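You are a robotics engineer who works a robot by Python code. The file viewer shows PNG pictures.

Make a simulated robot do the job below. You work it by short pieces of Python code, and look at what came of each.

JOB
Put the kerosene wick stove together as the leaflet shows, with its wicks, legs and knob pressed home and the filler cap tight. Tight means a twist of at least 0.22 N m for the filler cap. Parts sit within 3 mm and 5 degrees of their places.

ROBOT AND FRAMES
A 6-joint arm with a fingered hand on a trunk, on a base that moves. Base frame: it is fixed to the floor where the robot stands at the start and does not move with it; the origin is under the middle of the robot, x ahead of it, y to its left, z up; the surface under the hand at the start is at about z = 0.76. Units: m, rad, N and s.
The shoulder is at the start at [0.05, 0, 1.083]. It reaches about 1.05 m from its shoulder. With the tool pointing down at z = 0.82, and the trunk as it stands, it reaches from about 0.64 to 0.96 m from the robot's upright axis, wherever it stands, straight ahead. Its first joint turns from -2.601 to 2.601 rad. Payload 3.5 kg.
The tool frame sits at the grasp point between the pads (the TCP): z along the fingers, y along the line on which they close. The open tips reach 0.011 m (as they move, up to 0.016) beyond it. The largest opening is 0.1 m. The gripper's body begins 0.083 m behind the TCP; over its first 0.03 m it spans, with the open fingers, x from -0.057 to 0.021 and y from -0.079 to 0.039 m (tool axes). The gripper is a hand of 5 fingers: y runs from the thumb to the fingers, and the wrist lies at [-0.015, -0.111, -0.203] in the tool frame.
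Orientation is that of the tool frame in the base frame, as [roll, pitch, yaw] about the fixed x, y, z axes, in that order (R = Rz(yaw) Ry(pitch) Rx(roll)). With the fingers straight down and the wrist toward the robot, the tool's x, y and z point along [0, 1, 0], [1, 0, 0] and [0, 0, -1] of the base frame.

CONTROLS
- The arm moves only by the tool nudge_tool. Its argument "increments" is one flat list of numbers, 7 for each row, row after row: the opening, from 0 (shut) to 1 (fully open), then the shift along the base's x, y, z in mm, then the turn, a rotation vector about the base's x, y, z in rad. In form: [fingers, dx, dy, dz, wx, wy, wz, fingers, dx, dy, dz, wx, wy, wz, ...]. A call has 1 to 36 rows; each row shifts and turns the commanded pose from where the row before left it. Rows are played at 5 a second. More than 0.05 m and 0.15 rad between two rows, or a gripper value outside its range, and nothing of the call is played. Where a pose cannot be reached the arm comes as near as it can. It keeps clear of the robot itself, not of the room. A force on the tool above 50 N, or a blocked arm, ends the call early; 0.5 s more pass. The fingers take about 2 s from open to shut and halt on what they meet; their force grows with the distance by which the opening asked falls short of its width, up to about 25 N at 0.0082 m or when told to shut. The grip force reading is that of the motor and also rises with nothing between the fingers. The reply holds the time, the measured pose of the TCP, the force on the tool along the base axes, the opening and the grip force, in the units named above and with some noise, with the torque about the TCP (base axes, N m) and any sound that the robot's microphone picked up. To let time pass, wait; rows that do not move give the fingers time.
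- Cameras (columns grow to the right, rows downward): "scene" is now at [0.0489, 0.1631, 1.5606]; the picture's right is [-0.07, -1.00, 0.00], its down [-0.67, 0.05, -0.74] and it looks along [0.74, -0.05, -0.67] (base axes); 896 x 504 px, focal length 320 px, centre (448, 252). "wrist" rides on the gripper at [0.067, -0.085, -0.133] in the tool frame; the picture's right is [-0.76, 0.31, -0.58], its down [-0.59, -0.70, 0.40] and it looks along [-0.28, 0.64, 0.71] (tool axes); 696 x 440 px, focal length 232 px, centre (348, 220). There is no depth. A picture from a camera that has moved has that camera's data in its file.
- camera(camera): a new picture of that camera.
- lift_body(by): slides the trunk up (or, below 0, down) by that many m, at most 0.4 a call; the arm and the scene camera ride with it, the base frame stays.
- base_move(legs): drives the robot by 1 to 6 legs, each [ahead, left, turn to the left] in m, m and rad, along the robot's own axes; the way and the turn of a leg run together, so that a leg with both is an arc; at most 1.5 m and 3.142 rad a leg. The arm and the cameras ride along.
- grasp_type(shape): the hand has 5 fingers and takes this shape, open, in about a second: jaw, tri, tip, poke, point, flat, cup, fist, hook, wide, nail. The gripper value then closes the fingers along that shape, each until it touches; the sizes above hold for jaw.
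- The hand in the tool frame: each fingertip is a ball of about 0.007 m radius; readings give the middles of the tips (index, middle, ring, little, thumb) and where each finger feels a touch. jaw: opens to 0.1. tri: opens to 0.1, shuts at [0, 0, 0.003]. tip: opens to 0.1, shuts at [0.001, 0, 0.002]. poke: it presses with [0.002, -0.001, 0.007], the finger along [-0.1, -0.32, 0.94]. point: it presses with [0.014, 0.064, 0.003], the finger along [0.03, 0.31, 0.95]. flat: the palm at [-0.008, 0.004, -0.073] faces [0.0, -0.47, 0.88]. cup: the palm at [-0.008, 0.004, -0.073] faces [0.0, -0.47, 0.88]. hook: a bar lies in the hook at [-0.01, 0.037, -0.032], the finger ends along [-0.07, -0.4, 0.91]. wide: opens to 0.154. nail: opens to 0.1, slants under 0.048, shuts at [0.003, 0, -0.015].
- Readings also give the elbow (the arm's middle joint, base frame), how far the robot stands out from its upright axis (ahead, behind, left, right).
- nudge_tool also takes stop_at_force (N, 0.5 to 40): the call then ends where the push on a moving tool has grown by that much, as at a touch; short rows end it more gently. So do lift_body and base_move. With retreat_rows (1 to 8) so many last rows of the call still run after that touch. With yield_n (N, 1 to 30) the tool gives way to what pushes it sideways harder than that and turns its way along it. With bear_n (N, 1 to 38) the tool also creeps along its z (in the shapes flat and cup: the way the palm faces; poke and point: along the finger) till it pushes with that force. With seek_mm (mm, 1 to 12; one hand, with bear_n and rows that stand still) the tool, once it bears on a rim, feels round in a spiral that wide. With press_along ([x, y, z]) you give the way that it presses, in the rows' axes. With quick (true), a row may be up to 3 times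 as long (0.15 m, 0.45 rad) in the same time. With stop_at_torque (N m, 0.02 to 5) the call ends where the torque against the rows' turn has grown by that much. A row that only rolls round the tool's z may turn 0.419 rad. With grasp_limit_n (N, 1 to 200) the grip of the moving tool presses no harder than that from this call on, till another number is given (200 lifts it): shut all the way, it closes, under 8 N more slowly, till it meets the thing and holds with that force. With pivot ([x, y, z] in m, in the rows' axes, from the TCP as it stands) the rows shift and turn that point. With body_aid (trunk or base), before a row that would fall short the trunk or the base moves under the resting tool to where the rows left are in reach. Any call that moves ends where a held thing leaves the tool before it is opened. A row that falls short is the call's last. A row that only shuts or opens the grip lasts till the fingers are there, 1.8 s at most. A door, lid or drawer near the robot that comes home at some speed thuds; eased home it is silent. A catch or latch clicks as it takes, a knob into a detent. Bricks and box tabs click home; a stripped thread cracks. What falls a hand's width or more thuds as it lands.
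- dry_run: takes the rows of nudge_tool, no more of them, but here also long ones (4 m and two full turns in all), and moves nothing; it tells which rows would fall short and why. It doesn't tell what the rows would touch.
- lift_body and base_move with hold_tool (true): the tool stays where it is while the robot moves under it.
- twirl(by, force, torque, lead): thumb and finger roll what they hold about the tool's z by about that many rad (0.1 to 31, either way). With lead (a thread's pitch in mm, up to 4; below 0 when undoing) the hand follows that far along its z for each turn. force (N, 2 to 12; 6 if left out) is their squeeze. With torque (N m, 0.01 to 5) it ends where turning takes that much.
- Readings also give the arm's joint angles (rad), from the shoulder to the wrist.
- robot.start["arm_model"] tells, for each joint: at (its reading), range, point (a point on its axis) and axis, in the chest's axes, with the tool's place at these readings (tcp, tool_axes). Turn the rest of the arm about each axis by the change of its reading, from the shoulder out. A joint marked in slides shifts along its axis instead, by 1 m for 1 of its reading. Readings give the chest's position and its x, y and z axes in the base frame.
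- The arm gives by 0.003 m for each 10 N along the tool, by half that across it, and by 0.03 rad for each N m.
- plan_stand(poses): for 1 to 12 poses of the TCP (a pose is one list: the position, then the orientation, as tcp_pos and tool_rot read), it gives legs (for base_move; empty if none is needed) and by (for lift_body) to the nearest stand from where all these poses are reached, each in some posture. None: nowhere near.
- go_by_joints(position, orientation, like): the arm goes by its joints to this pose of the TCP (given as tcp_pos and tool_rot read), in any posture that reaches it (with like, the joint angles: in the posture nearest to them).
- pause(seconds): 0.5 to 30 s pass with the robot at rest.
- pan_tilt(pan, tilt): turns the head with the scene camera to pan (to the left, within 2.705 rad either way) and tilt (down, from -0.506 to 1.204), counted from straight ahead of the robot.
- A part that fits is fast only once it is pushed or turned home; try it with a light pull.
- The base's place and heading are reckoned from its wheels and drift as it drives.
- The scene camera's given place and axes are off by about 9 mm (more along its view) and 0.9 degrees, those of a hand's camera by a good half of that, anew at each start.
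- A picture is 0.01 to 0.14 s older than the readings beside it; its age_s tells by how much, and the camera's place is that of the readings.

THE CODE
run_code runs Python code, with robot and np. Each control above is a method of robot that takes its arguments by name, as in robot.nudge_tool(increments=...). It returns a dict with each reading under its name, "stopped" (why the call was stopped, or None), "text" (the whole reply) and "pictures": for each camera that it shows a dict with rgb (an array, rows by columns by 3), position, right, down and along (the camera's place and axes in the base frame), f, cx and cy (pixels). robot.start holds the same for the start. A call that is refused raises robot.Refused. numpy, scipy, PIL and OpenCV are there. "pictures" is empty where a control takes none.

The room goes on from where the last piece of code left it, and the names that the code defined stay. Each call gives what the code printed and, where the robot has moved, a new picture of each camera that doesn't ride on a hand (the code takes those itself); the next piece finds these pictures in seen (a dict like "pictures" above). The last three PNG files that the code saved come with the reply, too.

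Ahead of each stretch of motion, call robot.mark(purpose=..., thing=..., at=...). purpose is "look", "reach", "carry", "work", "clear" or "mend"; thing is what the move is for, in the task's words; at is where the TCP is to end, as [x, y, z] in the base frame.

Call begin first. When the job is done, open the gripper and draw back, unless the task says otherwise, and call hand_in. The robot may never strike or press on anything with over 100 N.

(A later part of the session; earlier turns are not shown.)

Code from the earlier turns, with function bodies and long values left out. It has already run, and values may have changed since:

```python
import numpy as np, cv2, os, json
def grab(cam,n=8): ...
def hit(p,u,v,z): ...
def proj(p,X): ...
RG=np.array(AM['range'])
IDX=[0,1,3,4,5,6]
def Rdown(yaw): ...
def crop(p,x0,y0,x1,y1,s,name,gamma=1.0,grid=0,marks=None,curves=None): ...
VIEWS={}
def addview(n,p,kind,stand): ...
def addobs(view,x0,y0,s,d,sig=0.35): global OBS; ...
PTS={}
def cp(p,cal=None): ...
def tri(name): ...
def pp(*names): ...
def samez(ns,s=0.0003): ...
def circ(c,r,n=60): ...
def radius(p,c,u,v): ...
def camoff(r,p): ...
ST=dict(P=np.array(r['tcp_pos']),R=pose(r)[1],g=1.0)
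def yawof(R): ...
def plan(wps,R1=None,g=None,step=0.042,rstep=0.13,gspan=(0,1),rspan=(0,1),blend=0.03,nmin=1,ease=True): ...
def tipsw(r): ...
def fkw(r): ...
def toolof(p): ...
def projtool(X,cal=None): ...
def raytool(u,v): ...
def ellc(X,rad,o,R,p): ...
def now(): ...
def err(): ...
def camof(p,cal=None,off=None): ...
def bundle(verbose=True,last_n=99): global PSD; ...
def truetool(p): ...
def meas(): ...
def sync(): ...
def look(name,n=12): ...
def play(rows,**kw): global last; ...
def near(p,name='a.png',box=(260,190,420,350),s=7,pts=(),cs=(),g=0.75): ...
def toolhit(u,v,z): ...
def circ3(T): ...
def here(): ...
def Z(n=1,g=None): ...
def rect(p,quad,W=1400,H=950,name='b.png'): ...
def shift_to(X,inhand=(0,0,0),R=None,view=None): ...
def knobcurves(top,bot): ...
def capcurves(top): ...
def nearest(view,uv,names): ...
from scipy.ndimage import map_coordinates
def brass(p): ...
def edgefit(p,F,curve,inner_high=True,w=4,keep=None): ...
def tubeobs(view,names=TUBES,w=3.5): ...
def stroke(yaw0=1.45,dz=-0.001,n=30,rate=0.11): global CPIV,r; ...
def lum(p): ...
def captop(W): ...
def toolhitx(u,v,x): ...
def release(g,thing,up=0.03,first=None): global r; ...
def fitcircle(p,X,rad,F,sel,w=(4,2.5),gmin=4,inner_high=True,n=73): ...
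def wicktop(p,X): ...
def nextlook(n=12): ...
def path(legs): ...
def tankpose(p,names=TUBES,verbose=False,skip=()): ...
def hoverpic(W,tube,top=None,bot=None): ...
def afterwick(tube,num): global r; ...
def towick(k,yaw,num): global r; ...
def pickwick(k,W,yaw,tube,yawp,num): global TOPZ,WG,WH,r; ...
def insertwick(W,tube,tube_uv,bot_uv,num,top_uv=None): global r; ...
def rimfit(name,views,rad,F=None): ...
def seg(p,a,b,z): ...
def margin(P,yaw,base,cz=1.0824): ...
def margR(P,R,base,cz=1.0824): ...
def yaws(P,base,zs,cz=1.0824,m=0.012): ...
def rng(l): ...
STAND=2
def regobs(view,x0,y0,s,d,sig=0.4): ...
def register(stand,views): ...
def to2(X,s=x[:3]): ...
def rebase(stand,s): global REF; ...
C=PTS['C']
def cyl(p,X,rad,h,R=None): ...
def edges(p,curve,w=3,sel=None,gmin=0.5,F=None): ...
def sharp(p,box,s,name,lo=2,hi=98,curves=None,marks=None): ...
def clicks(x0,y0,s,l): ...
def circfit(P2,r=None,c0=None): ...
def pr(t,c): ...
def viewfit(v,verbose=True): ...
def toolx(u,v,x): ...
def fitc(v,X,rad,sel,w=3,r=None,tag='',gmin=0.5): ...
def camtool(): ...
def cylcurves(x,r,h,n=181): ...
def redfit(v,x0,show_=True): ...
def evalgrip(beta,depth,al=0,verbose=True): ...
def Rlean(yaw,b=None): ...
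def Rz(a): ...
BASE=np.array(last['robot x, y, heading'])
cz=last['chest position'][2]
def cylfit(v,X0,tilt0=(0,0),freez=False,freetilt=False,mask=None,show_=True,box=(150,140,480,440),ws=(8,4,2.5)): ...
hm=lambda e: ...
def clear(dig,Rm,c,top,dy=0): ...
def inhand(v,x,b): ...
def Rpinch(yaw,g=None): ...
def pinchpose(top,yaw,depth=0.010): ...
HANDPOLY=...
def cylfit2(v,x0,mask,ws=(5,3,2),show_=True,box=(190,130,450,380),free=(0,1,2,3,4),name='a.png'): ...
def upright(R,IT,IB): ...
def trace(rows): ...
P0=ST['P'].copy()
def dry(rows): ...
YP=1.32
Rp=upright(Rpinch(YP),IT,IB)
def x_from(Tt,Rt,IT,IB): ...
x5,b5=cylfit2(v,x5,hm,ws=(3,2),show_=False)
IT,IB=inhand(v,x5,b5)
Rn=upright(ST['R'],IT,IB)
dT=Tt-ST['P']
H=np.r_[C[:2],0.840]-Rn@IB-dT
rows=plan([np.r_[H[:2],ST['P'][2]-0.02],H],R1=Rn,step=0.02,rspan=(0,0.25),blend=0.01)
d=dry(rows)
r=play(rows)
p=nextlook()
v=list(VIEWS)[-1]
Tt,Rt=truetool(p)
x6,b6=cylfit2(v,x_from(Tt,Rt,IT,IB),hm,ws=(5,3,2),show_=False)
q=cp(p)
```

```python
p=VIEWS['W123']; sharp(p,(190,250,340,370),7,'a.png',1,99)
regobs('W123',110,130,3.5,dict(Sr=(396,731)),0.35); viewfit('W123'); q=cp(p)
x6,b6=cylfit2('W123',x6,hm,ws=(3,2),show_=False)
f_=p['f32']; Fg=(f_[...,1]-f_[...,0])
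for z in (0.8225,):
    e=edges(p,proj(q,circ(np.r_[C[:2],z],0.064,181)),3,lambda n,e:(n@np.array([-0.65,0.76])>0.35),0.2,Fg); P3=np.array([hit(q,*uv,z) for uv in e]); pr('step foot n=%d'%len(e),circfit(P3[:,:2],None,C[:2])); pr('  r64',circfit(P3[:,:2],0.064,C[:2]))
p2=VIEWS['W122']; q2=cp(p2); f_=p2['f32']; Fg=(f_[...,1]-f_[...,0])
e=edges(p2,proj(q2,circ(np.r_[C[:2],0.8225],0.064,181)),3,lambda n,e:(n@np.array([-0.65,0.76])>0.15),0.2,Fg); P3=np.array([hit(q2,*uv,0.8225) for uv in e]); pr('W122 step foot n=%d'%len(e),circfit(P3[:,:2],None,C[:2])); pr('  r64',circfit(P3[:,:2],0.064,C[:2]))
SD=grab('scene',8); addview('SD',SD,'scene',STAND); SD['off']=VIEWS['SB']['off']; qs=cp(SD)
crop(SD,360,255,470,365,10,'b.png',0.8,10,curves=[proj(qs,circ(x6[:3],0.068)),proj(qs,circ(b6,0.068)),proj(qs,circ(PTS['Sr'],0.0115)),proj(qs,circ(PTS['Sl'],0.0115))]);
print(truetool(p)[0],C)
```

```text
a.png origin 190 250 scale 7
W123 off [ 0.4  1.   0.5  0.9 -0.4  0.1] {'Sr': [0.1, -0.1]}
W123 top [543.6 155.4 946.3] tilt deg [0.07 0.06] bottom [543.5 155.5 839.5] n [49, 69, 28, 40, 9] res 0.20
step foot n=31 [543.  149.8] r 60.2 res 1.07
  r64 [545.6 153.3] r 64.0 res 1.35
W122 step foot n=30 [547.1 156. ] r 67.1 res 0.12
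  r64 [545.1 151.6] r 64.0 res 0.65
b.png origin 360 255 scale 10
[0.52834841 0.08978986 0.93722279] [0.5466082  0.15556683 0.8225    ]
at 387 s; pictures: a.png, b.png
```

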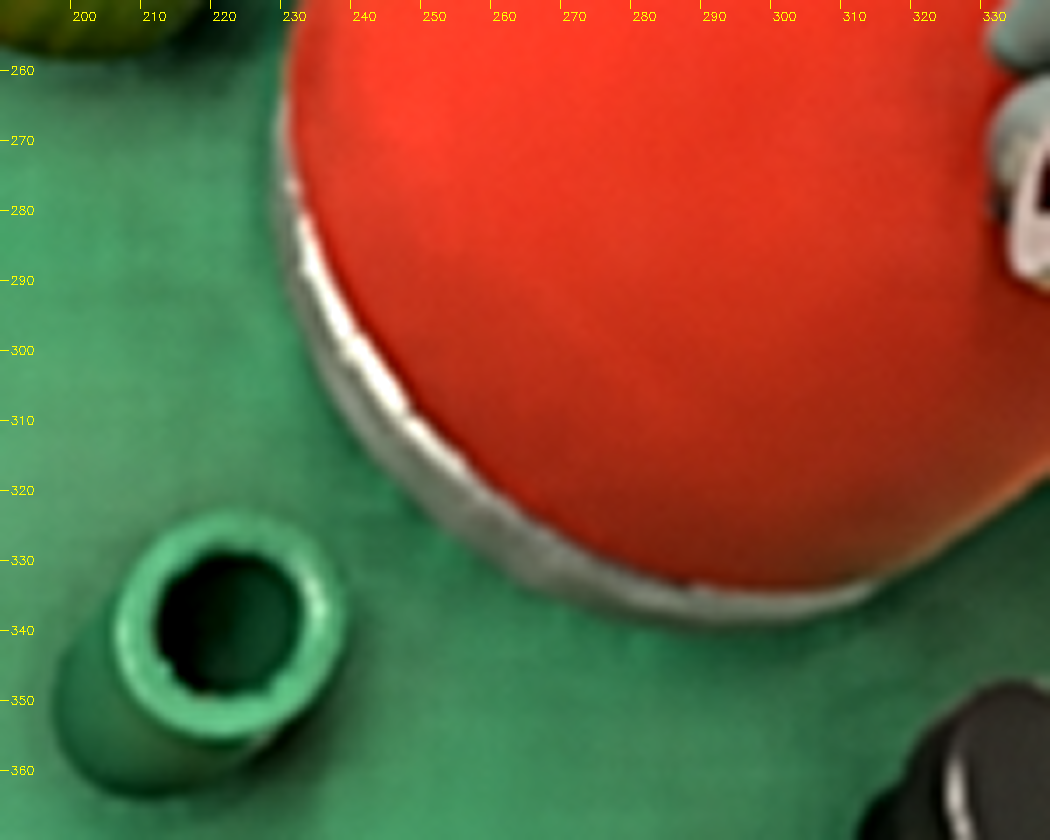

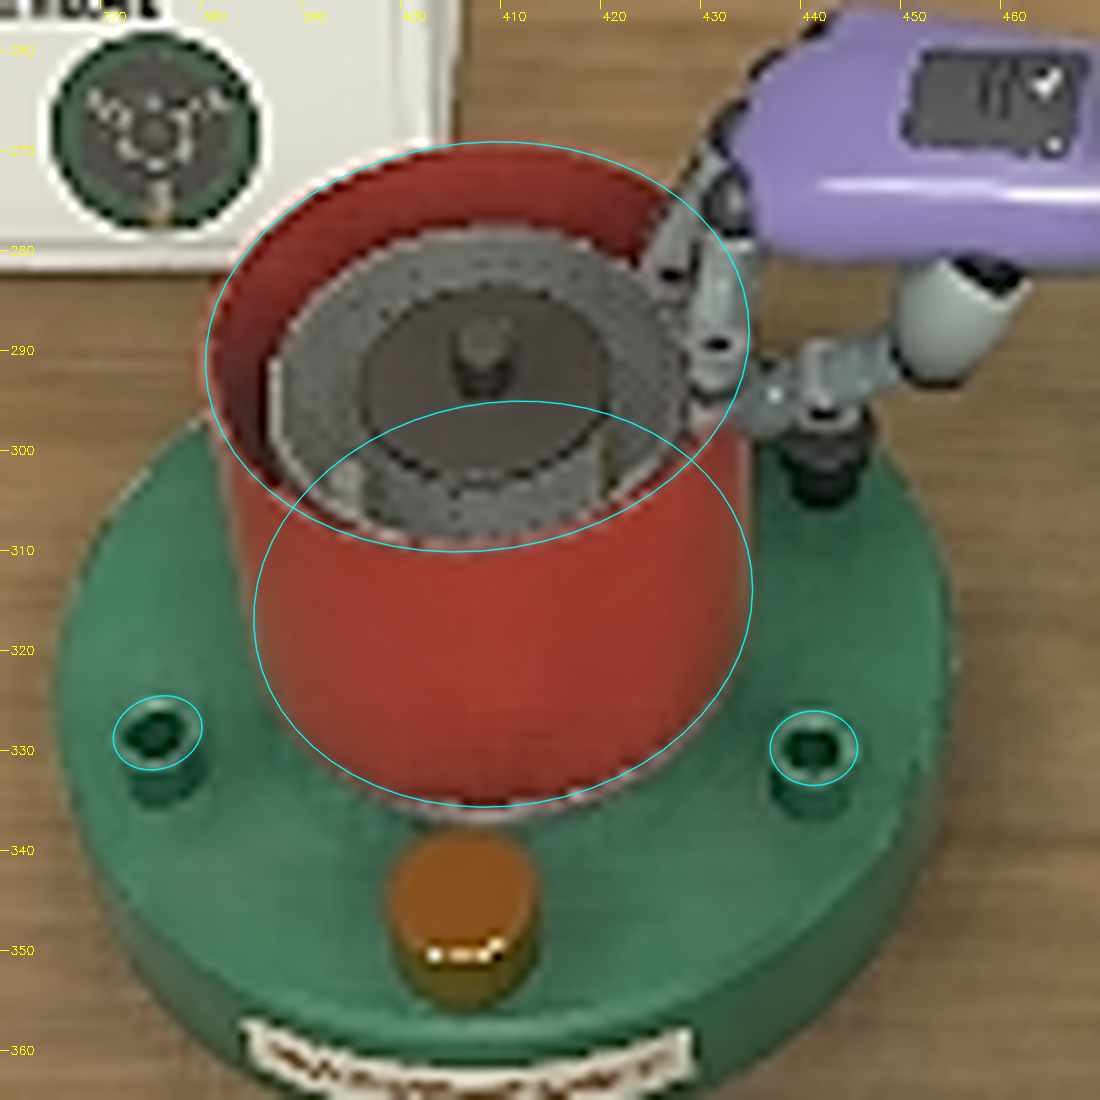

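```python
sync(); P0=ST['P'].copy()
rows=plan([P0+[0.0029,-0.0004,-0.005]],step=0.003,ease=False)+[[0,0,0,-2.5,0,0,0]]*7
r=play(rows,stop_at_force=2.5); print(r['fingertips'])
p=nextlook(); v=list(VIEWS)[-1]; Tt,Rt=truetool(p)
x7,b7=cylfit2(v,x_from(Tt,Rt,IT,IB),hm,ws=(5,3,2),show_=False); inhand(v,x7,b7); q=cp(p)
crop(p,170,130,400,380,4.5,'a.png',0.75,20,curves=[proj(q,circ(np.r_[C[:2],0.8225],0.068)),proj(q,circ(PTS['Sr'],0.0115))]);
SD=grab('scene',8); addview('SE',SD,'scene',STAND); SD['off']=VIEWS['SB']['off']; qs=cp(SD)
crop(SD,360,255,470,365,10,'b.png',0.8,10,curves=[proj(qs,circ(np.r_[C[:2],0.9293],0.068)),proj(qs,circ(PTS['Sr'],0.0115)),proj(qs,circ(PTS['Sl'],0.0115))]);
```

```text
t=388.9 n=9 P [531.   89.2 919.6] yaw 1.321 err [0.2 0.8 5.5] [-1. -1. -1.] F [1.1, -0.4, -0.7] T [-0.16, 0.03, -0.01] gap 0.0001 grip 24.6 STOP stopped in row 9: the force on the tool changed by as much as was asked; the commanded pose now lies on the row's line, as far along as the tool got
     touch : [[0.0084, 0.0037, -0.0057], [-0.0088, -0.0007, 0.0004], None, None, [-0.0015, -0.0022, 0.0038]]
     stopped in row 9 : the force on the tool changed by as much as was asked; the commanded pose now lies on the row's line, as far along as the tool got
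[[0.008, 0.005, 0.0012], [-0.0085, 0.0036, 0.0026], [-0.023, -0.02, -0.0554], [-0.0317, -0.0164, -0.0631], [-0.0008, -0.0069, 0.0025]]
W124 top [545.9 154.9 928.8] tilt deg [-0.04  0.04] bottom [545.8 154.8 822. ] n [50, 68, 18, 40, 6] res 0.20
   in hand top [ 1.8 65.8 16.9] bottom [  1.8  25.5 115.8]
a.png origin 170 130 scale 4.5
b.png origin 360 255 scale 10
at 389 s; pictures: scene, a.png, b.png
```

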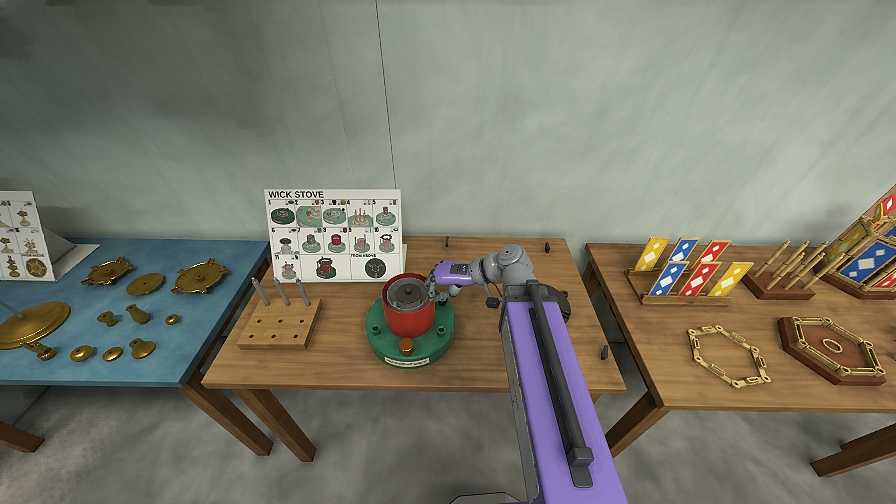

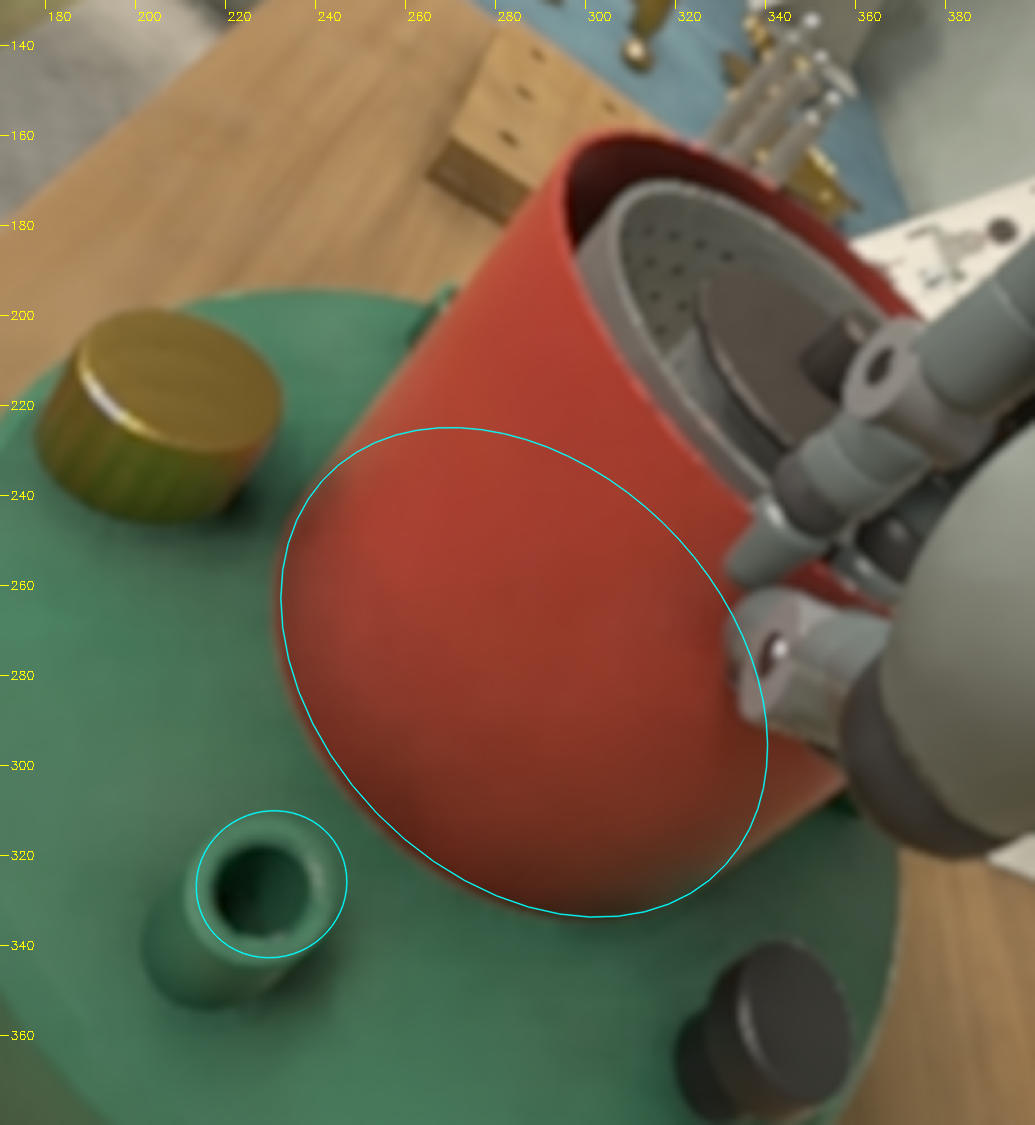

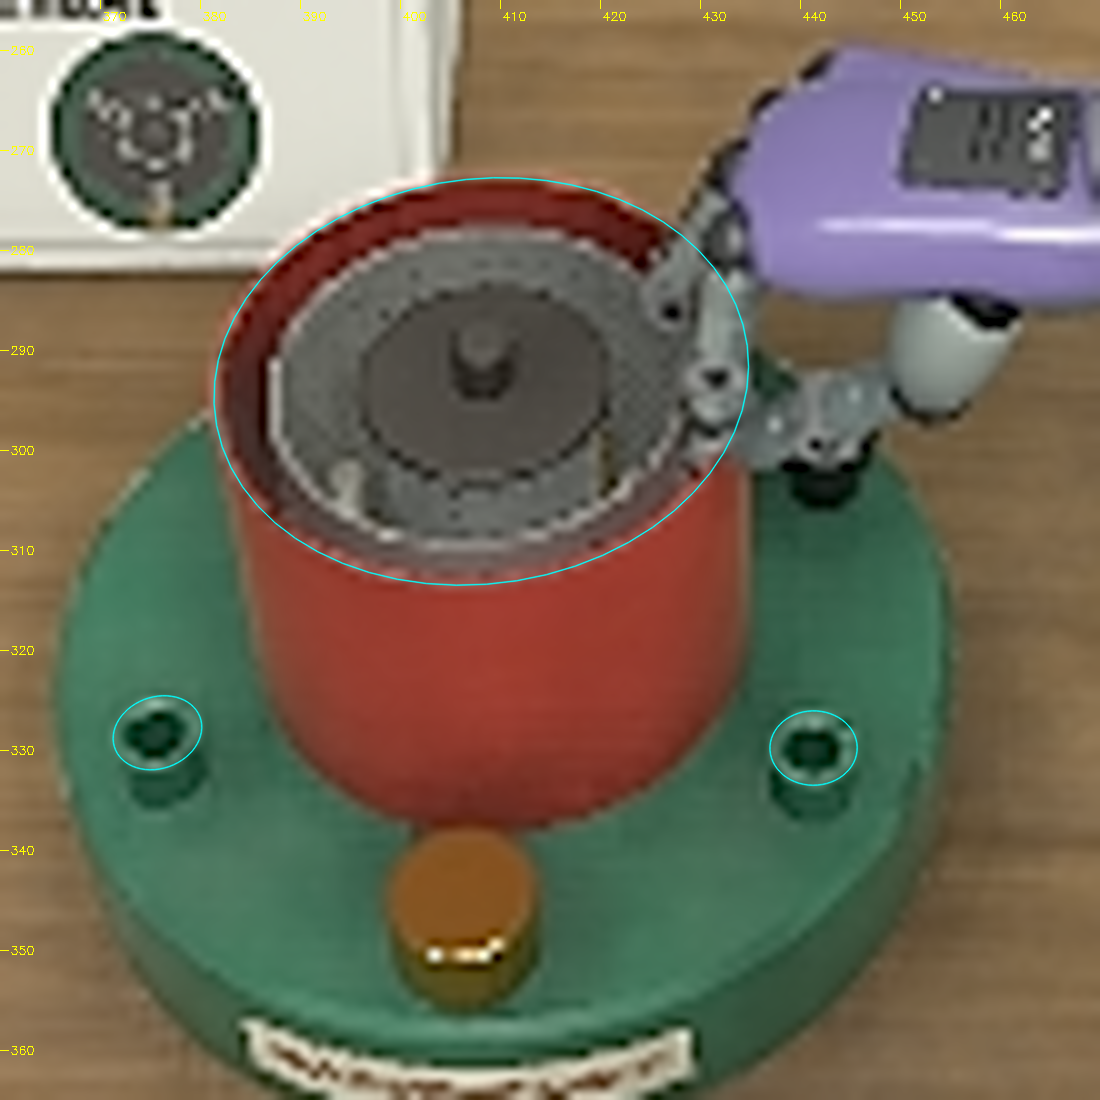

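```python
sync(); P0=ST['P'].copy(); h=np.array([np.cos(YP),np.sin(YP),0])
robot.mark(purpose='clear',thing='red shield',at=[float(v) for v in P0+[0,0,0.045]])
r=play([[0.04,*(-h*1.8),0,0,0]]+Z(2,0.04)); print(r['fingertips'])
p=nextlook(); q=cp(p)
crop(p,270,140,420,320,6,'a.png',0.75,20,curves=[proj(q,circ(np.r_[C[:2],0.9245],0.054))]);
SD=grab('scene',8); addview('SF',SD,'scene',STAND); SD['off']=VIEWS['SB']['off']; qs=cp(SD)
crop(SD,360,255,470,365,10,'b.png',0.8,10,curves=[proj(qs,circ(np.r_[C[:2],0.9293],0.068)),proj(qs,circ(np.r_[C[:2],0.9245],0.054))]);
```

```text
t=389.9 n=3 P [530.2  86.8 919.1] yaw 1.320 err [-0.3 -0.6 -0.5] [ 5. -1. -1.] F [0.5, -0.5, -1.0] T [0.01, 0.03, 0.06] gap 0.0071 grip 10.6 
     mean force : [0.72, 0.48, 0.91]
     touch : [[0.0048, 0.0161, 0.0016], [-0.0084, 0.002, 0.0018], None, None, [0.0, -0.0002, 0.0042]]
[[0.0081, 0.0096, 0.002], [-0.0083, 0.0075, 0.0039], [-0.023, -0.0182, -0.0449], [-0.0325, -0.0169, -0.0529], [-0.0006, -0.006, 0.0006]]
a.png origin 270 140 scale 6
b.png origin 360 255 scale 10
at 390 s; pictures: scene, a.png, b.png
```

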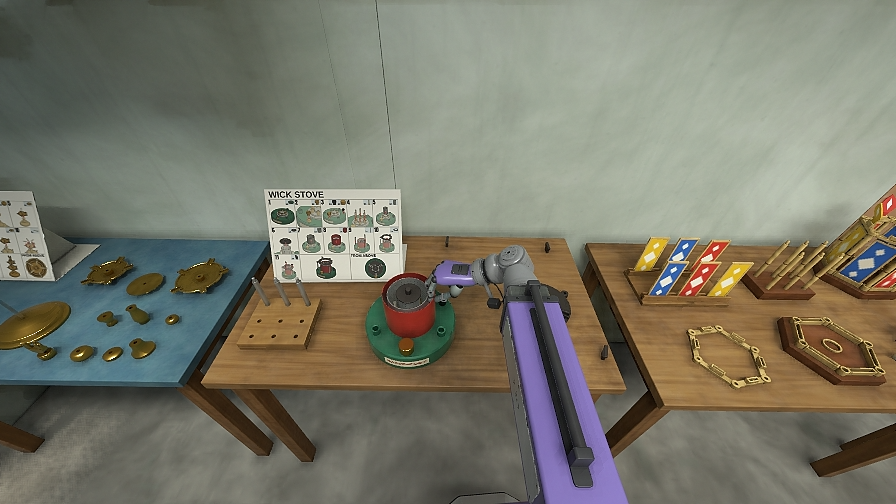

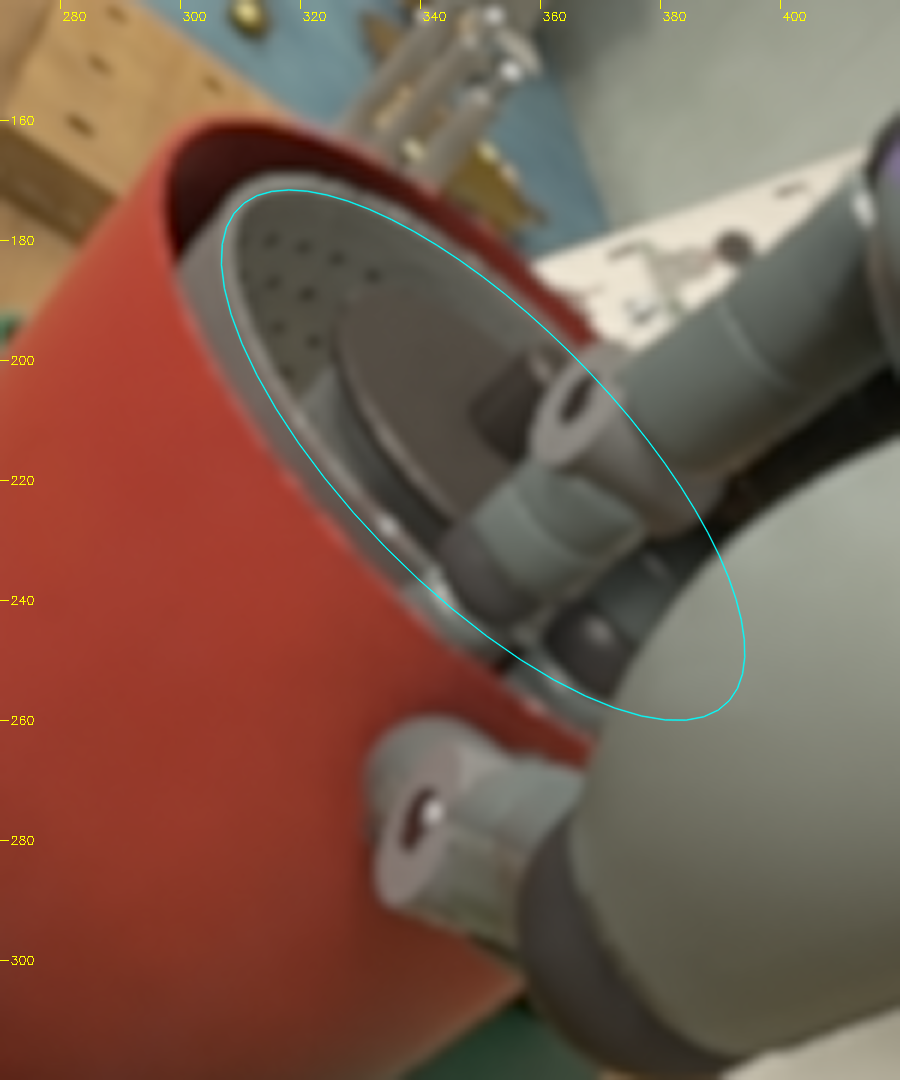

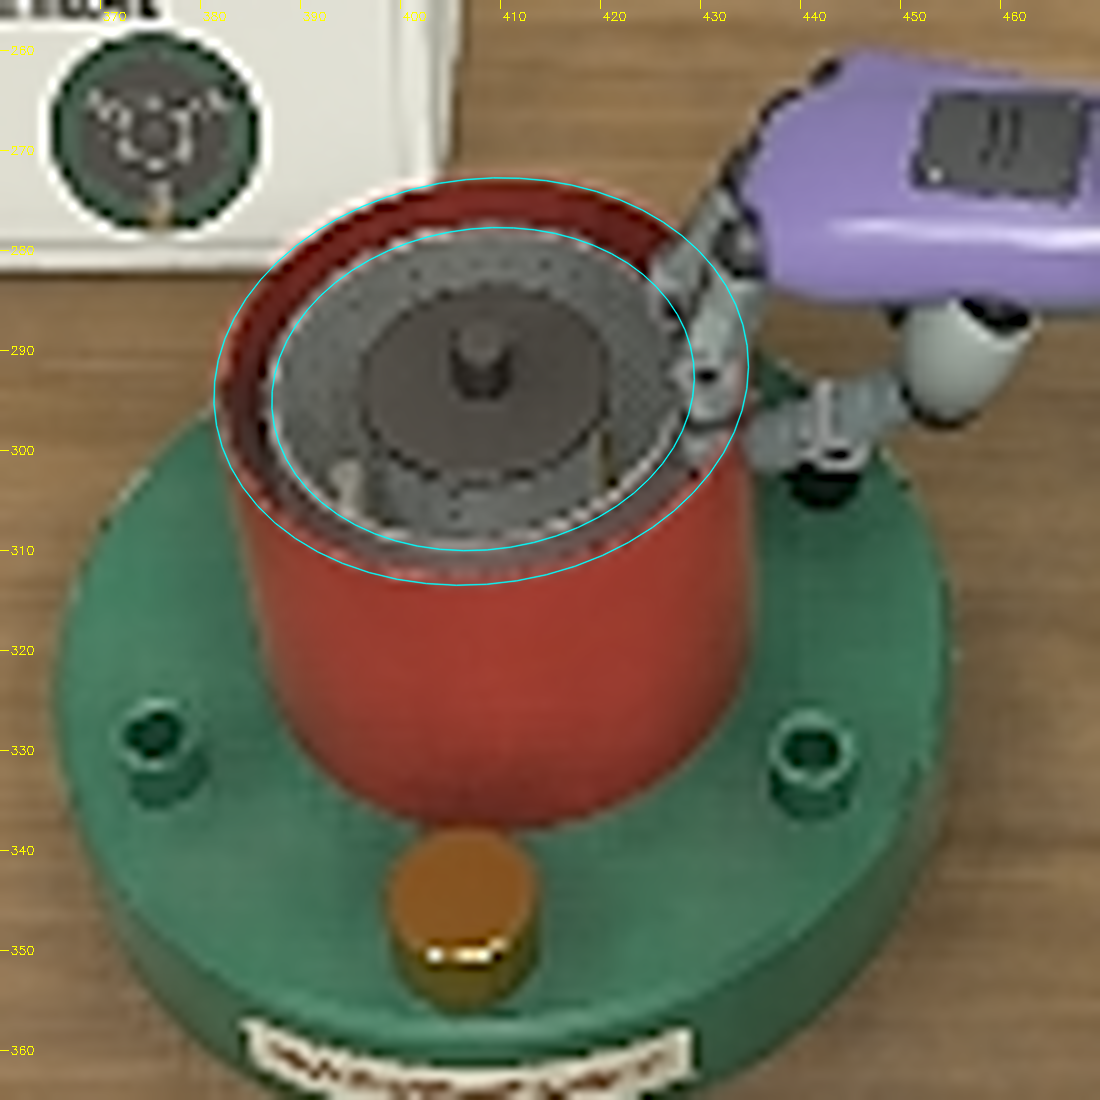

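```python
sync()
rows=[[0.12,*(-h*2.2+[0,0,0.5]),0,0,0],[0.12,*(-h*0.6+[0,0,4]),0,0,0],[0.12,0,0,8,0,0,0],[0.16,0,0,12,0,0,0],[0.26,0,0,14,0,0,0],[0.34,0,0,8,0,0,0]]
r=play(rows); print(r['fingertips'])
p=nextlook(); v=list(VIEWS)[-1]; q=cp(p)
crop(p,150,150,400,400,4.5,'a.png',0.75,20,curves=[proj(q,circ(np.r_[C[:2],0.9245],0.054)),proj(q,circ(np.r_[C[:2],0.9293],0.068)),proj(q,circ(np.r_[C[:2],0.9235],0.0328)),proj(q,circ(PTS['Sr'],0.0115))]);
SD=grab('scene',8); addview('SG',SD,'scene',STAND); SD['off']=VIEWS['SB']['off']; qs=cp(SD)
crop(SD,360,255,470,365,10,'b.png',0.8,10,curves=[proj(qs,circ(np.r_[C[:2],0.9293],0.068)),proj(qs,circ(np.r_[C[:2],0.9245],0.054))]);
```

```text
t=391.7 n=6 P [532.2  83.1 966.2] yaw 1.320 err [ 2.6 -1.   0.7] [-1. -0.  0.] F [0.1, -0.3, 0.1] T [-0.05, 0.01, 0.01] gap 0.0322 grip 0.2 
[[0.009, 0.0265, 0.0045], [-0.0093, 0.0235, 0.0041], [-0.0225, -0.0177, -0.0409], [-0.0328, -0.0166, -0.0492], [-0.0001, -0.0242, 0.0027]]
a.png origin 150 150 scale 4.5
b.png origin 360 255 scale 10
at 392 s; pictures: scene, a.png, b.png
```

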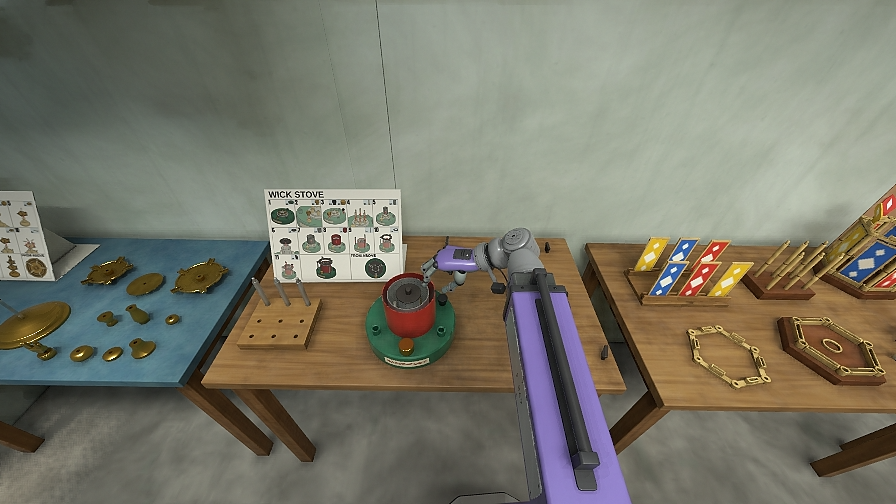

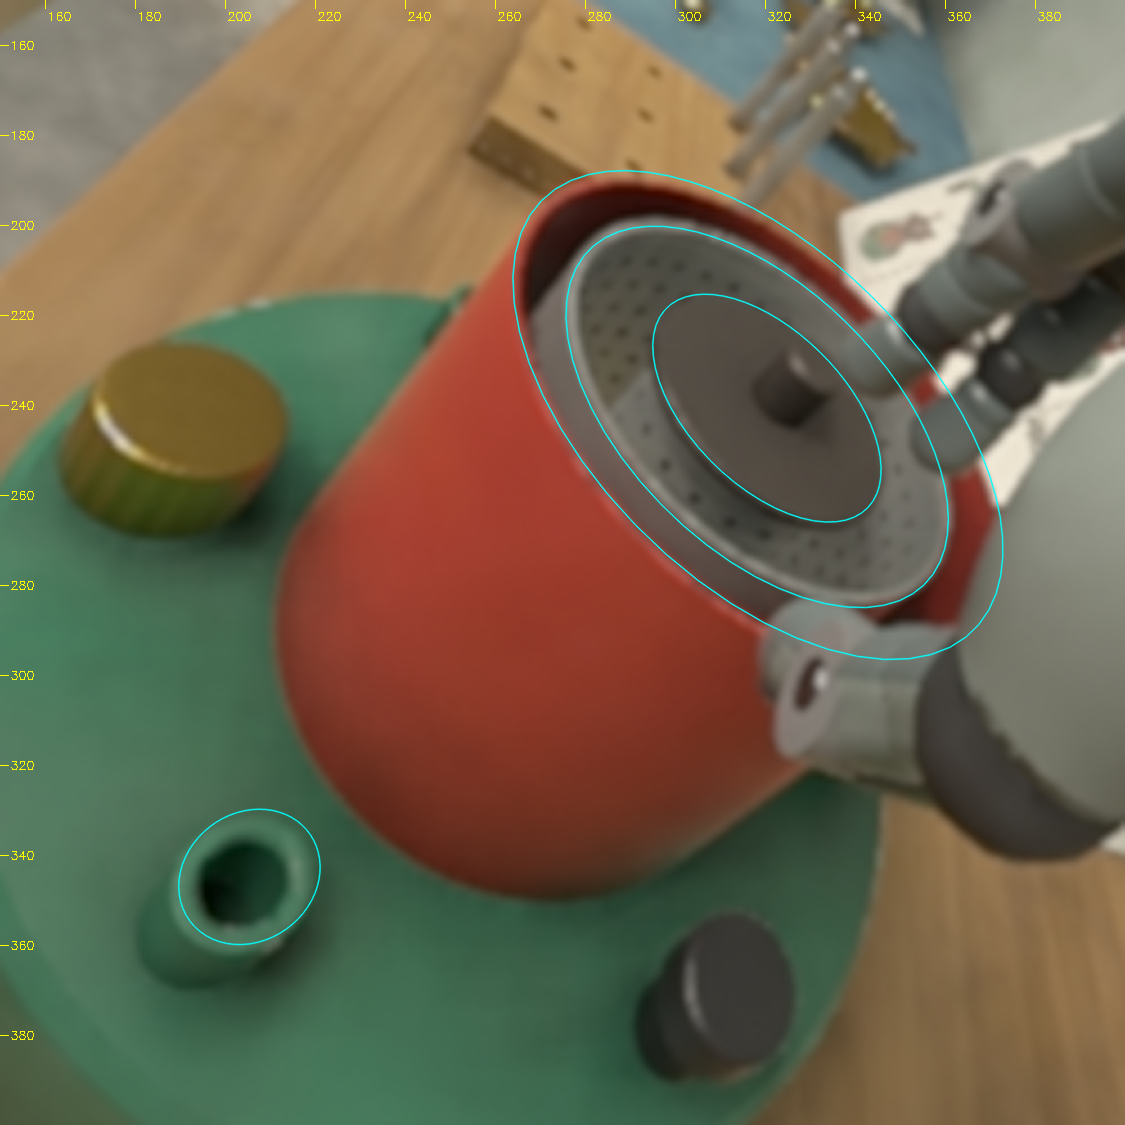

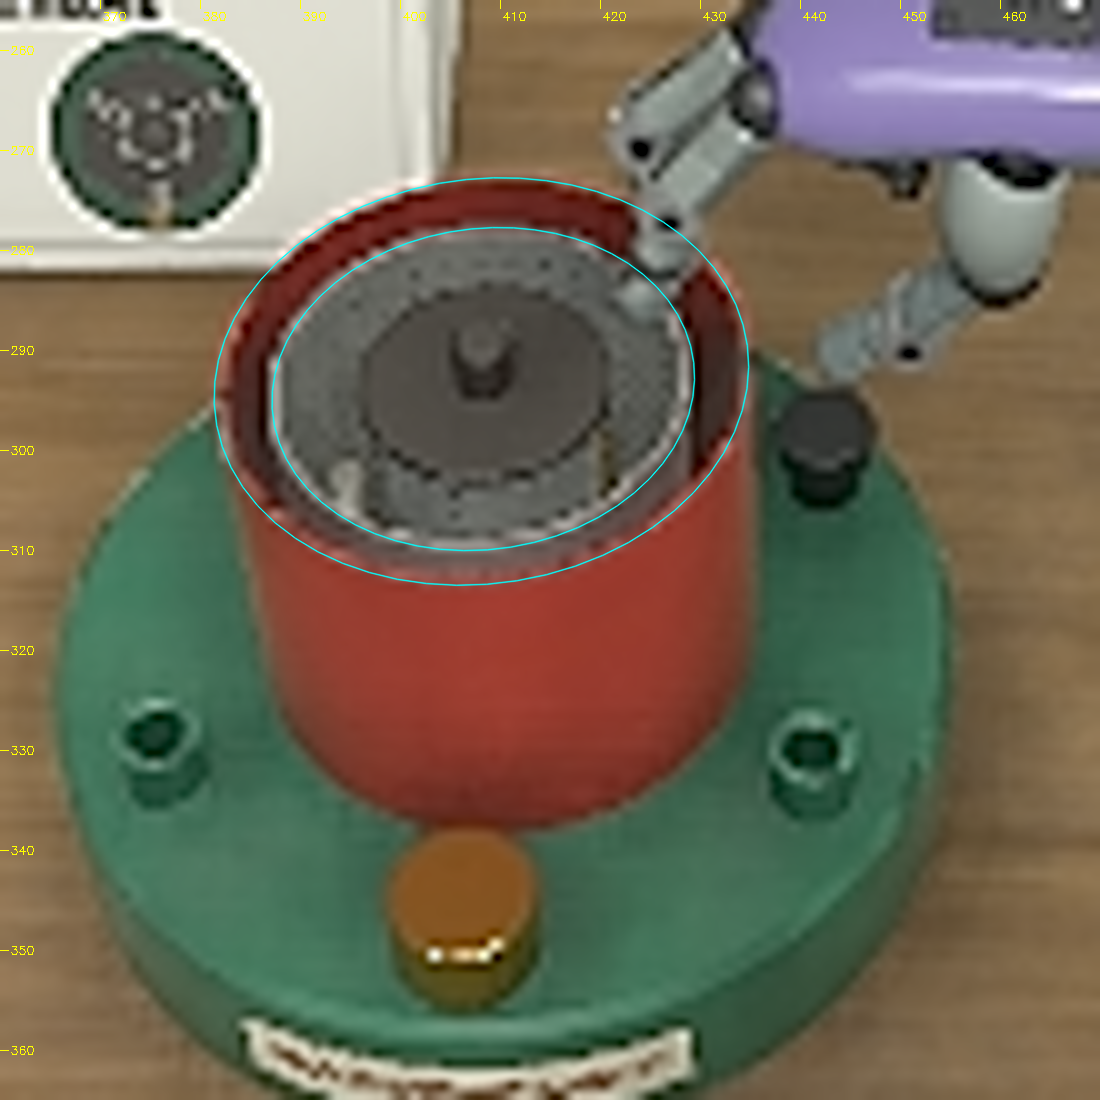

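```python
print(list(VIEWS)[-3:])
def ridgefit(v,X,rad,sel,F,w=2.0,sign=1,mode='ridge',r=None,tag=''):
    p=VIEWS[v]; q=cp(p); X=np.array(X,float)
    for it in range(2):
        c=proj(q,circ(X,rad,181)); t=np.gradient(c,axis=0); n=np.c_[t[:,1],-t[:,0]]; n/=np.linalg.norm(n,axis=1)[:,None]; n*=np.sign(((c-c.mean(0))*n).sum(1))[:,None]
        s=np.arange(-w,w+.01,0.05); pts=c[:,None]+n[:,None]*s[None,:,None]; val=map_coordinates(F,[pts[...,1]-.5,pts[...,0]-.5],order=3,mode='nearest')*sign
        g=val if mode=='ridge' else np.gradient(val,axis=1); k=g.argmax(1); e=c+n*s[k][:,None]; ok=(k>2)&(k<len(s)-3)&sel(n,e)
        P3=np.array([hit(q,*uv,X[2]) for uv in e[ok]]); cc=circfit(P3[:,:2],r,X[:2]); X[:2]=cc[0]
    print('%s %s n=%d'%(v,tag,ok.sum()),'off axis',((cc[0]-C[:2])*1000).round(1),'r %.1f res %.2f'%(cc[1]*1000,cc[2])); return X
for sv in ('SC','SE','SG'):
    f_=VIEWS[sv]['f32']; VIEWS[sv]['off']=VIEWS['SB']['off']
    ridgefit(sv,np.r_[C[:2],0.9245],0.053,lambda n,e:(e[:,0]<421)|((e[:,1]>303)&(sv!='SC')),f_[...,1],w=1.3,r=0.053,tag='outer rim')
    ridgefit(sv,np.r_[C[:2],0.9235],0.0328,lambda n,e:e[:,0]<500,f_[...,1],w=1.3,mode='edge',tag='disc')
wv=[k for k in VIEWS if k.startswith('W')][-1]; regobs(wv,150,150,4.5,dict(Sr=(245,883)),0.35); viewfit(wv); f_=VIEWS[wv]['f32']
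free=lambda e:~(((e[:,0]>332)&(e[:,1]<258)&(e[:,1]>212))|((e[:,0]>316)&(e[:,0]<345)&(e[:,1]>280))|(e[:,0]>362))
ridgefit(wv,np.r_[C[:2],0.9245],0.053,lambda n,e:free(e),f_[...,1],w=3,tag='outer rim')
ridgefit(wv,np.r_[C[:2],0.9235],0.0328,lambda n,e:free(e)&(n@np.array([-0.65,0.76])<0.1),f_[...,1],w=2.5,mode='edge',r=0.0328,tag='disc')
HP=HANDPOLY; HANDPOLY=np.float32([(315,290),(326,278),(360,282),(370,258),(348,258),(330,240),(340,215),(366,186),(410,150),(520,150),(520,300),(400,338),(375,345),(345,330),(316,320)])
xx,bb=cylfit2(wv,[C[0],C[1],0.9293,0,0],hm,ws=(4,3,2),show_=False); print('red off axis',((xx[:2]-C[:2])*1000).round(1),((bb[:2]-C[:2])*1000).round(1))
```

```text
['SF', 'W126', 'SG']
SC outer rim n=123 off axis [0.4 0.8] r 53.0 res 0.98
SC disc n=175 off axis [ 0.1 -0.3] r 33.6 res 0.54
SE outer rim n=134 off axis [0.1 0.4] r 53.0 res 0.69
SE disc n=177 off axis [ 0.1 -0.4] r 33.5 res 0.62
SG outer rim n=134 off axis [0.3 0.6] r 53.0 res 0.78
SG disc n=175 off axis [ 0.1 -0.3] r 33.5 res 0.65
W126 off [ 0.1  0.7  0.3  0.8 -0.2  0.1] {'Sr': [0.0, -0.1]}
W126 outer rim n=131 off axis [0.6 3. ] r 53.2 res 0.18
W126 disc n=59 off axis [2.  1.4] r 32.8 res 1.40
W126 top [547.2 154.7 928.7] tilt deg [-0.44  0.24] bottom [546.8 153.9 821.9] n [49, 68, 34, 39, 11] res 0.11
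red off axis [ 0.6 -0.9] [ 0.2 -1.7]
at 392 s; pictures: none, as the robot has not moved
```

```python
sync(); P0=ST['P'].copy()
YL=0.8; Rg=Rdown(YL); INH_L=np.array([0.0005,0.001,0]); G=np.r_[PTS['L1'][:2],0.8805]-Rg@INH_L
rows=plan([np.r_[0.555,0.20,0.992],np.r_[G[0]-0.005,G[1]-0.015,0.975],np.r_[G[:2],0.924]],R1=Rg,g=0.34,rspan=(0,0.7),step=0.044,blend=0.06)
d=dry(rows); print(len(rows),d[:200])
keep=dict(ST); ST['P'],ST['R']=G,Rg
for yw in (1.6,1.7,1.8):
    rr=plan([G+[0,0,0.16],np.r_[0.575,0.30,1.065],np.r_[PTS['Sr'][:2],1.065],np.r_[PTS['Sr'][:2],0.925]],R1=Rdown(yw),rspan=(0.2,0.8),step=0.15,rstep=0.4,ease=False)
    ST.update(keep); pre=plan([np.r_[G[:2],0.98],G],R1=Rg,step=0.15,rstep=0.4,ease=False); print(yw,dry(pre+rr)[:200]); ST['P'],ST['R']=G,Rg
ST.update(keep)
assert d.startswith('every row')
robot.mark(purpose='reach',thing='first leg',at=[float(v) for v in G])
r=play(rows,grasp_limit_n=12)
p=nextlook(); v=list(VIEWS)[-1]
near(p,'a.png',(200,150,420,370),5,pts=['L1','L2','L3','B1','B2','B3']);
```

```text
12 every row is in reach
1.6 would fall short: row 8, 9 (row 8: the arm would meet the robot's body; short by 0.094 m and 0.175 rad; the last pose is in reach with the trunk moved by 0.05 m; with body_aid the robot looks for a pl
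1.7 would fall short: row 8, 9 (row 8: the arm would meet the robot's body; short by 0.114 m and 0.244 rad; the last pose is in reach with the trunk moved by 0.05 m; with body_aid the robot looks for a pl
1.8 would fall short: row 8, 9 (row 8: the arm would meet the robot's body; short by 0.132 m and 0.332 rad; the last pose is in reach with the trunk moved by 0.05 m; with body_aid the robot looks for a pl
t=394.5 n=12 P [628.3 469.2 922.6] yaw 0.798 err [ 0.8  4.3 -1.4] [ 1.  5. -2.] F [0.5, 0.0, 0.0] T [0.0, 0.0, 0.01] gap 0.0324 grip 0.0 
a.png origin 200 150 scale 5
at 395 s; pictures: scene, a.png
```

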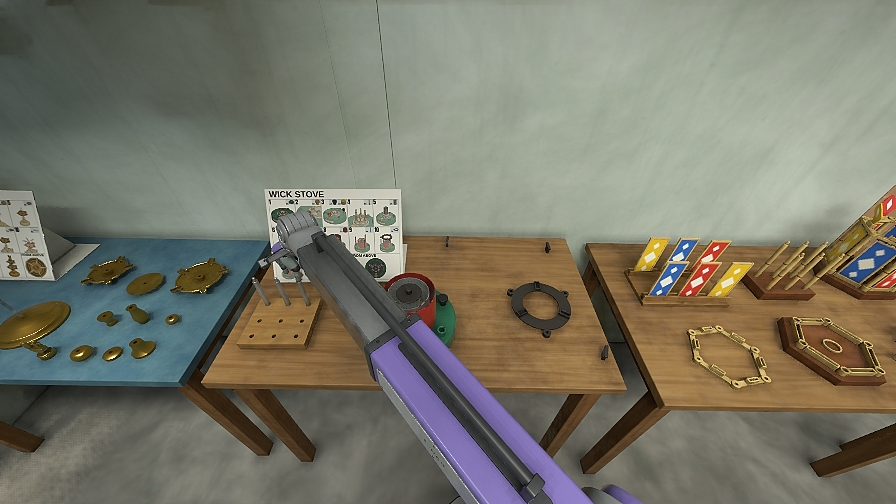

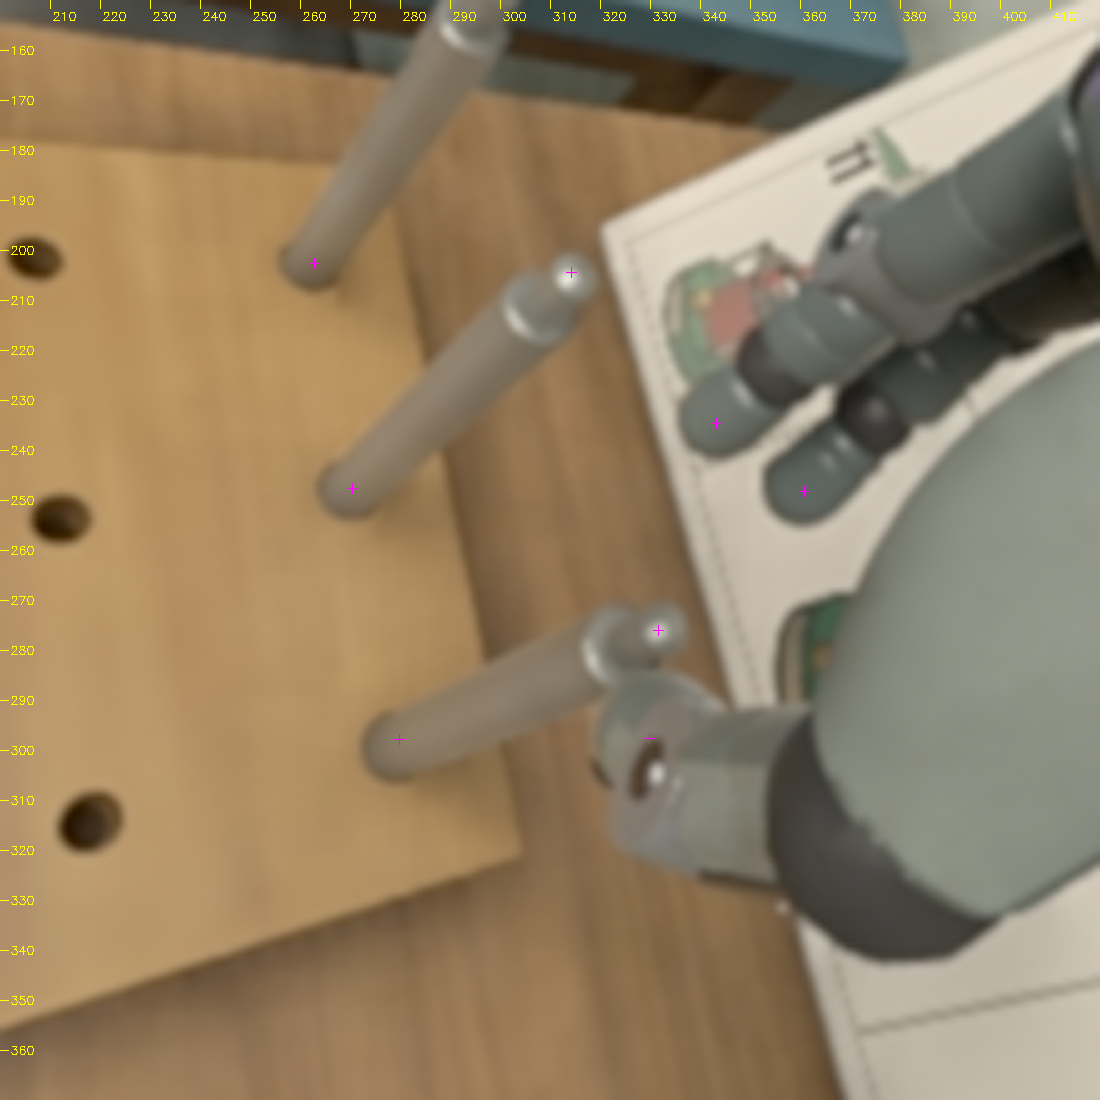

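```python
sync(); S=PTS['Sr']
for yw in (1.3,1.4,1.5,1.6,1.7,1.8,-0.9,-1.1,-1.25,-1.4):
    out=[]
    for z in (0.925,0.97,1.06):
        rr=plan([np.r_[0.64,0.25,z],np.r_[0.62,0.08,z],np.r_[S[:2],z]],R1=Rdown(yw),rspan=(0.1,0.8),step=0.12,rstep=0.35,ease=False)
        d=dry(rr); out.append('%.3f '%margR(np.r_[S[:2],z],Rdown(yw),BASE,cz)+('ok' if d.startswith('every') else d[18:85].replace('\n',' ')))
    print(yw,out)
```

```text
1.3 ['-0.009 row 5 (row 5: joint 3 at its end (1 is at the shoulder); short by 0', "-0.002 row 5 (row 5: the arm would meet the robot's body; short by 0.024 m", "0.023 row 4, 5 (row 4: the arm would meet the robot's body; short by 0.01"]
1.4 ["0.002 row 5 (row 5: the arm would meet the robot's body; short by 0.015 m", "0.009 row 4, 5 (row 4: the arm would meet the robot's body; short by 0.02", "0.033 row 4, 5 (row 4: the arm would meet the robot's body; short by 0.04"]
1.5 ["0.013 row 4, 5 (row 4: the arm would meet the robot's body; short by 0.01", "0.020 row 4, 5 (row 4: the arm would meet the robot's body; short by 0.04", "0.044 row 4, 5 (row 4: the arm would meet the robot's body; short by 0.07"]
1.6 ["0.025 row 4, 5 (row 4: the arm would meet the robot's body; short by 0.03", "0.031 row 4, 5 (row 4: the arm would meet the robot's body; short by 0.06", "0.035 row 4, 5 (row 4: the arm would meet the robot's body; short by 0.09"]
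1.7 ["0.036 row 4, 5 (row 4: the arm would meet the robot's body; short by 0.05", "0.041 row 4, 5 (row 4: the arm would meet the robot's body; short by 0.08", "0.025 row 3, 4, 5 (row 3: the arm would meet the robot's body; short by 0"]
1.8 ["0.046 row 4, 5 (row 4: the arm would meet the robot's body; short by 0.07", "0.039 row 3, 4, 5 (row 3: the arm would meet the robot's body; short by 0", "0.014 row 3, 4, 5 (row 3: the arm would meet the robot's body; short by 0"]
-0.9 ['-0.026 row 7 (row 7: joint 3 at its end (1 is at the shoulder); short by 0', '-0.019 row 7 (row 7: joint 3 at its end (1 is at the shoulder); short by 0', '0.006 ok']
-1.1 ['-0.005 row 8 (row 8: joint 3 at its end (1 is at the shoulder); short by 0', '0.002 ok', '0.027 ok']
-1.25 ['0.012 ok', '0.018 ok', '0.015 ok']
-1.4 ['0.029 ok', '0.025 ok', '-0.001 row 9 (row 9: joint 5 at its end (1 is at the shoulder); short by 0']
at 395 s; pictures: scene
```

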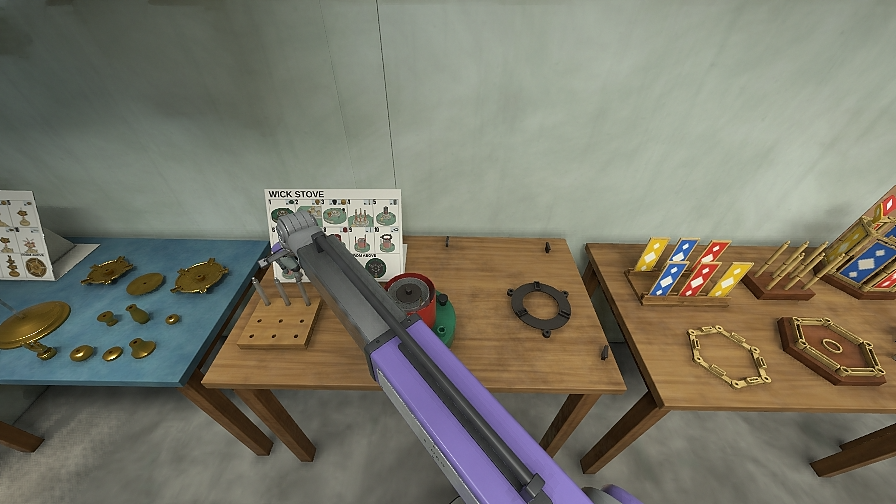

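```python
print(np.round(RG,2).tolist(),IDX)
def armgeo(P,R,base,cz):
    w=np.array(P)+R@np.array([-0.015,-0.111,-0.203]); h=w[:2]-base[:2]; hn=h/np.linalg.norm(h); s=np.r_[base[:2]+hn*0.051,cz]; a=(w-s)/np.linalg.norm(w-s)
    cam=np.array(P)+R@np.array([0.067,-0.085,-0.133]); t=min((cam-w)@a,0); d=cam-w-t*a; side=np.array([-hn[1],hn[0],0]); up=np.cross(a,side)
    return s,w,a,np.array([(cam-w)@a,d@side,d@up]),np.linalg.norm(d)
for tag,P,R in [('bad 1.3/.97',np.r_[S[:2],0.97],Rdown(1.3)),('bad 1.4/.925',np.r_[S[:2],0.925],Rdown(1.4)),('ok? 1.3/.925',np.r_[S[:2],0.925],Rdown(1.3)),('bad 1.5/.925',np.r_[S[:2],0.925],Rdown(1.5)),
   ('ok pinch1.35',np.array([0.535,0.09,1.055]),Rpinch(1.35,0.396)),('bad pinch1.45',np.array([0.54,0.089,1.055]),Rpinch(1.45,0.396)),('ok now',ST['P'],ST['R'])]:
    g=armgeo(P,R,BASE,cz); print(tag,(g[3]*1000).round(0),'%.0f'%(g[4]*1000))
# probe the boundary at a few places
for P in ([0.66,0.15,0.93],[0.66,0.15,1.05],[0.72,-0.05,0.80]):
    for yw in np.arange(1.0,2.3,0.1):
        rr=plan([np.r_[0.68,0.25,1.0],np.array(P)],R1=Rdown(yw),rspan=(0.3,1),step=0.12,rstep=0.35,ease=False); d=dry(rr)
        if not d.startswith('every'):
            g=armgeo(P,Rdown(yw-0.05),BASE,cz); print(P,'limit %.2f'%(yw-0.05),(g[3]*1000).round(0),'%.0f'%(g[4]*1000),d[18:80]); break
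```

```text
[[-2.57, 2.57], [0.66, 2.41], [0.0, 0.0], [0.0, 0.33], [-2.86, 2.86], [-2.01, 2.01], [-3.0, 3.0]] [0, 1, 3, 4, 5, 6]
bad 1.3/.97 [-82.  51. -55.] 75
bad 1.4/.925 [-81.  43. -63.] 76
ok? 1.3/.925 [-76.  51. -63.] 81
bad 1.5/.925 [-84.  36. -62.] 72
ok pinch1.35 [-82.  65. -37.] 74
bad pinch1.45 [-88.  57. -36.] 68
ok now [  8.  85. -70.] 111
[0.66, 0.15, 0.93] limit 1.55 [-82.  39. -64.] 75 row 4 (row 4: the arm would meet the robot's body; short by 0.
[0.66, 0.15, 1.05] limit 1.35 [-83.  54. -51.] 74 row 3 (row 3: the arm would meet the robot's body; short by 0.
at 395 s; pictures: scene
```

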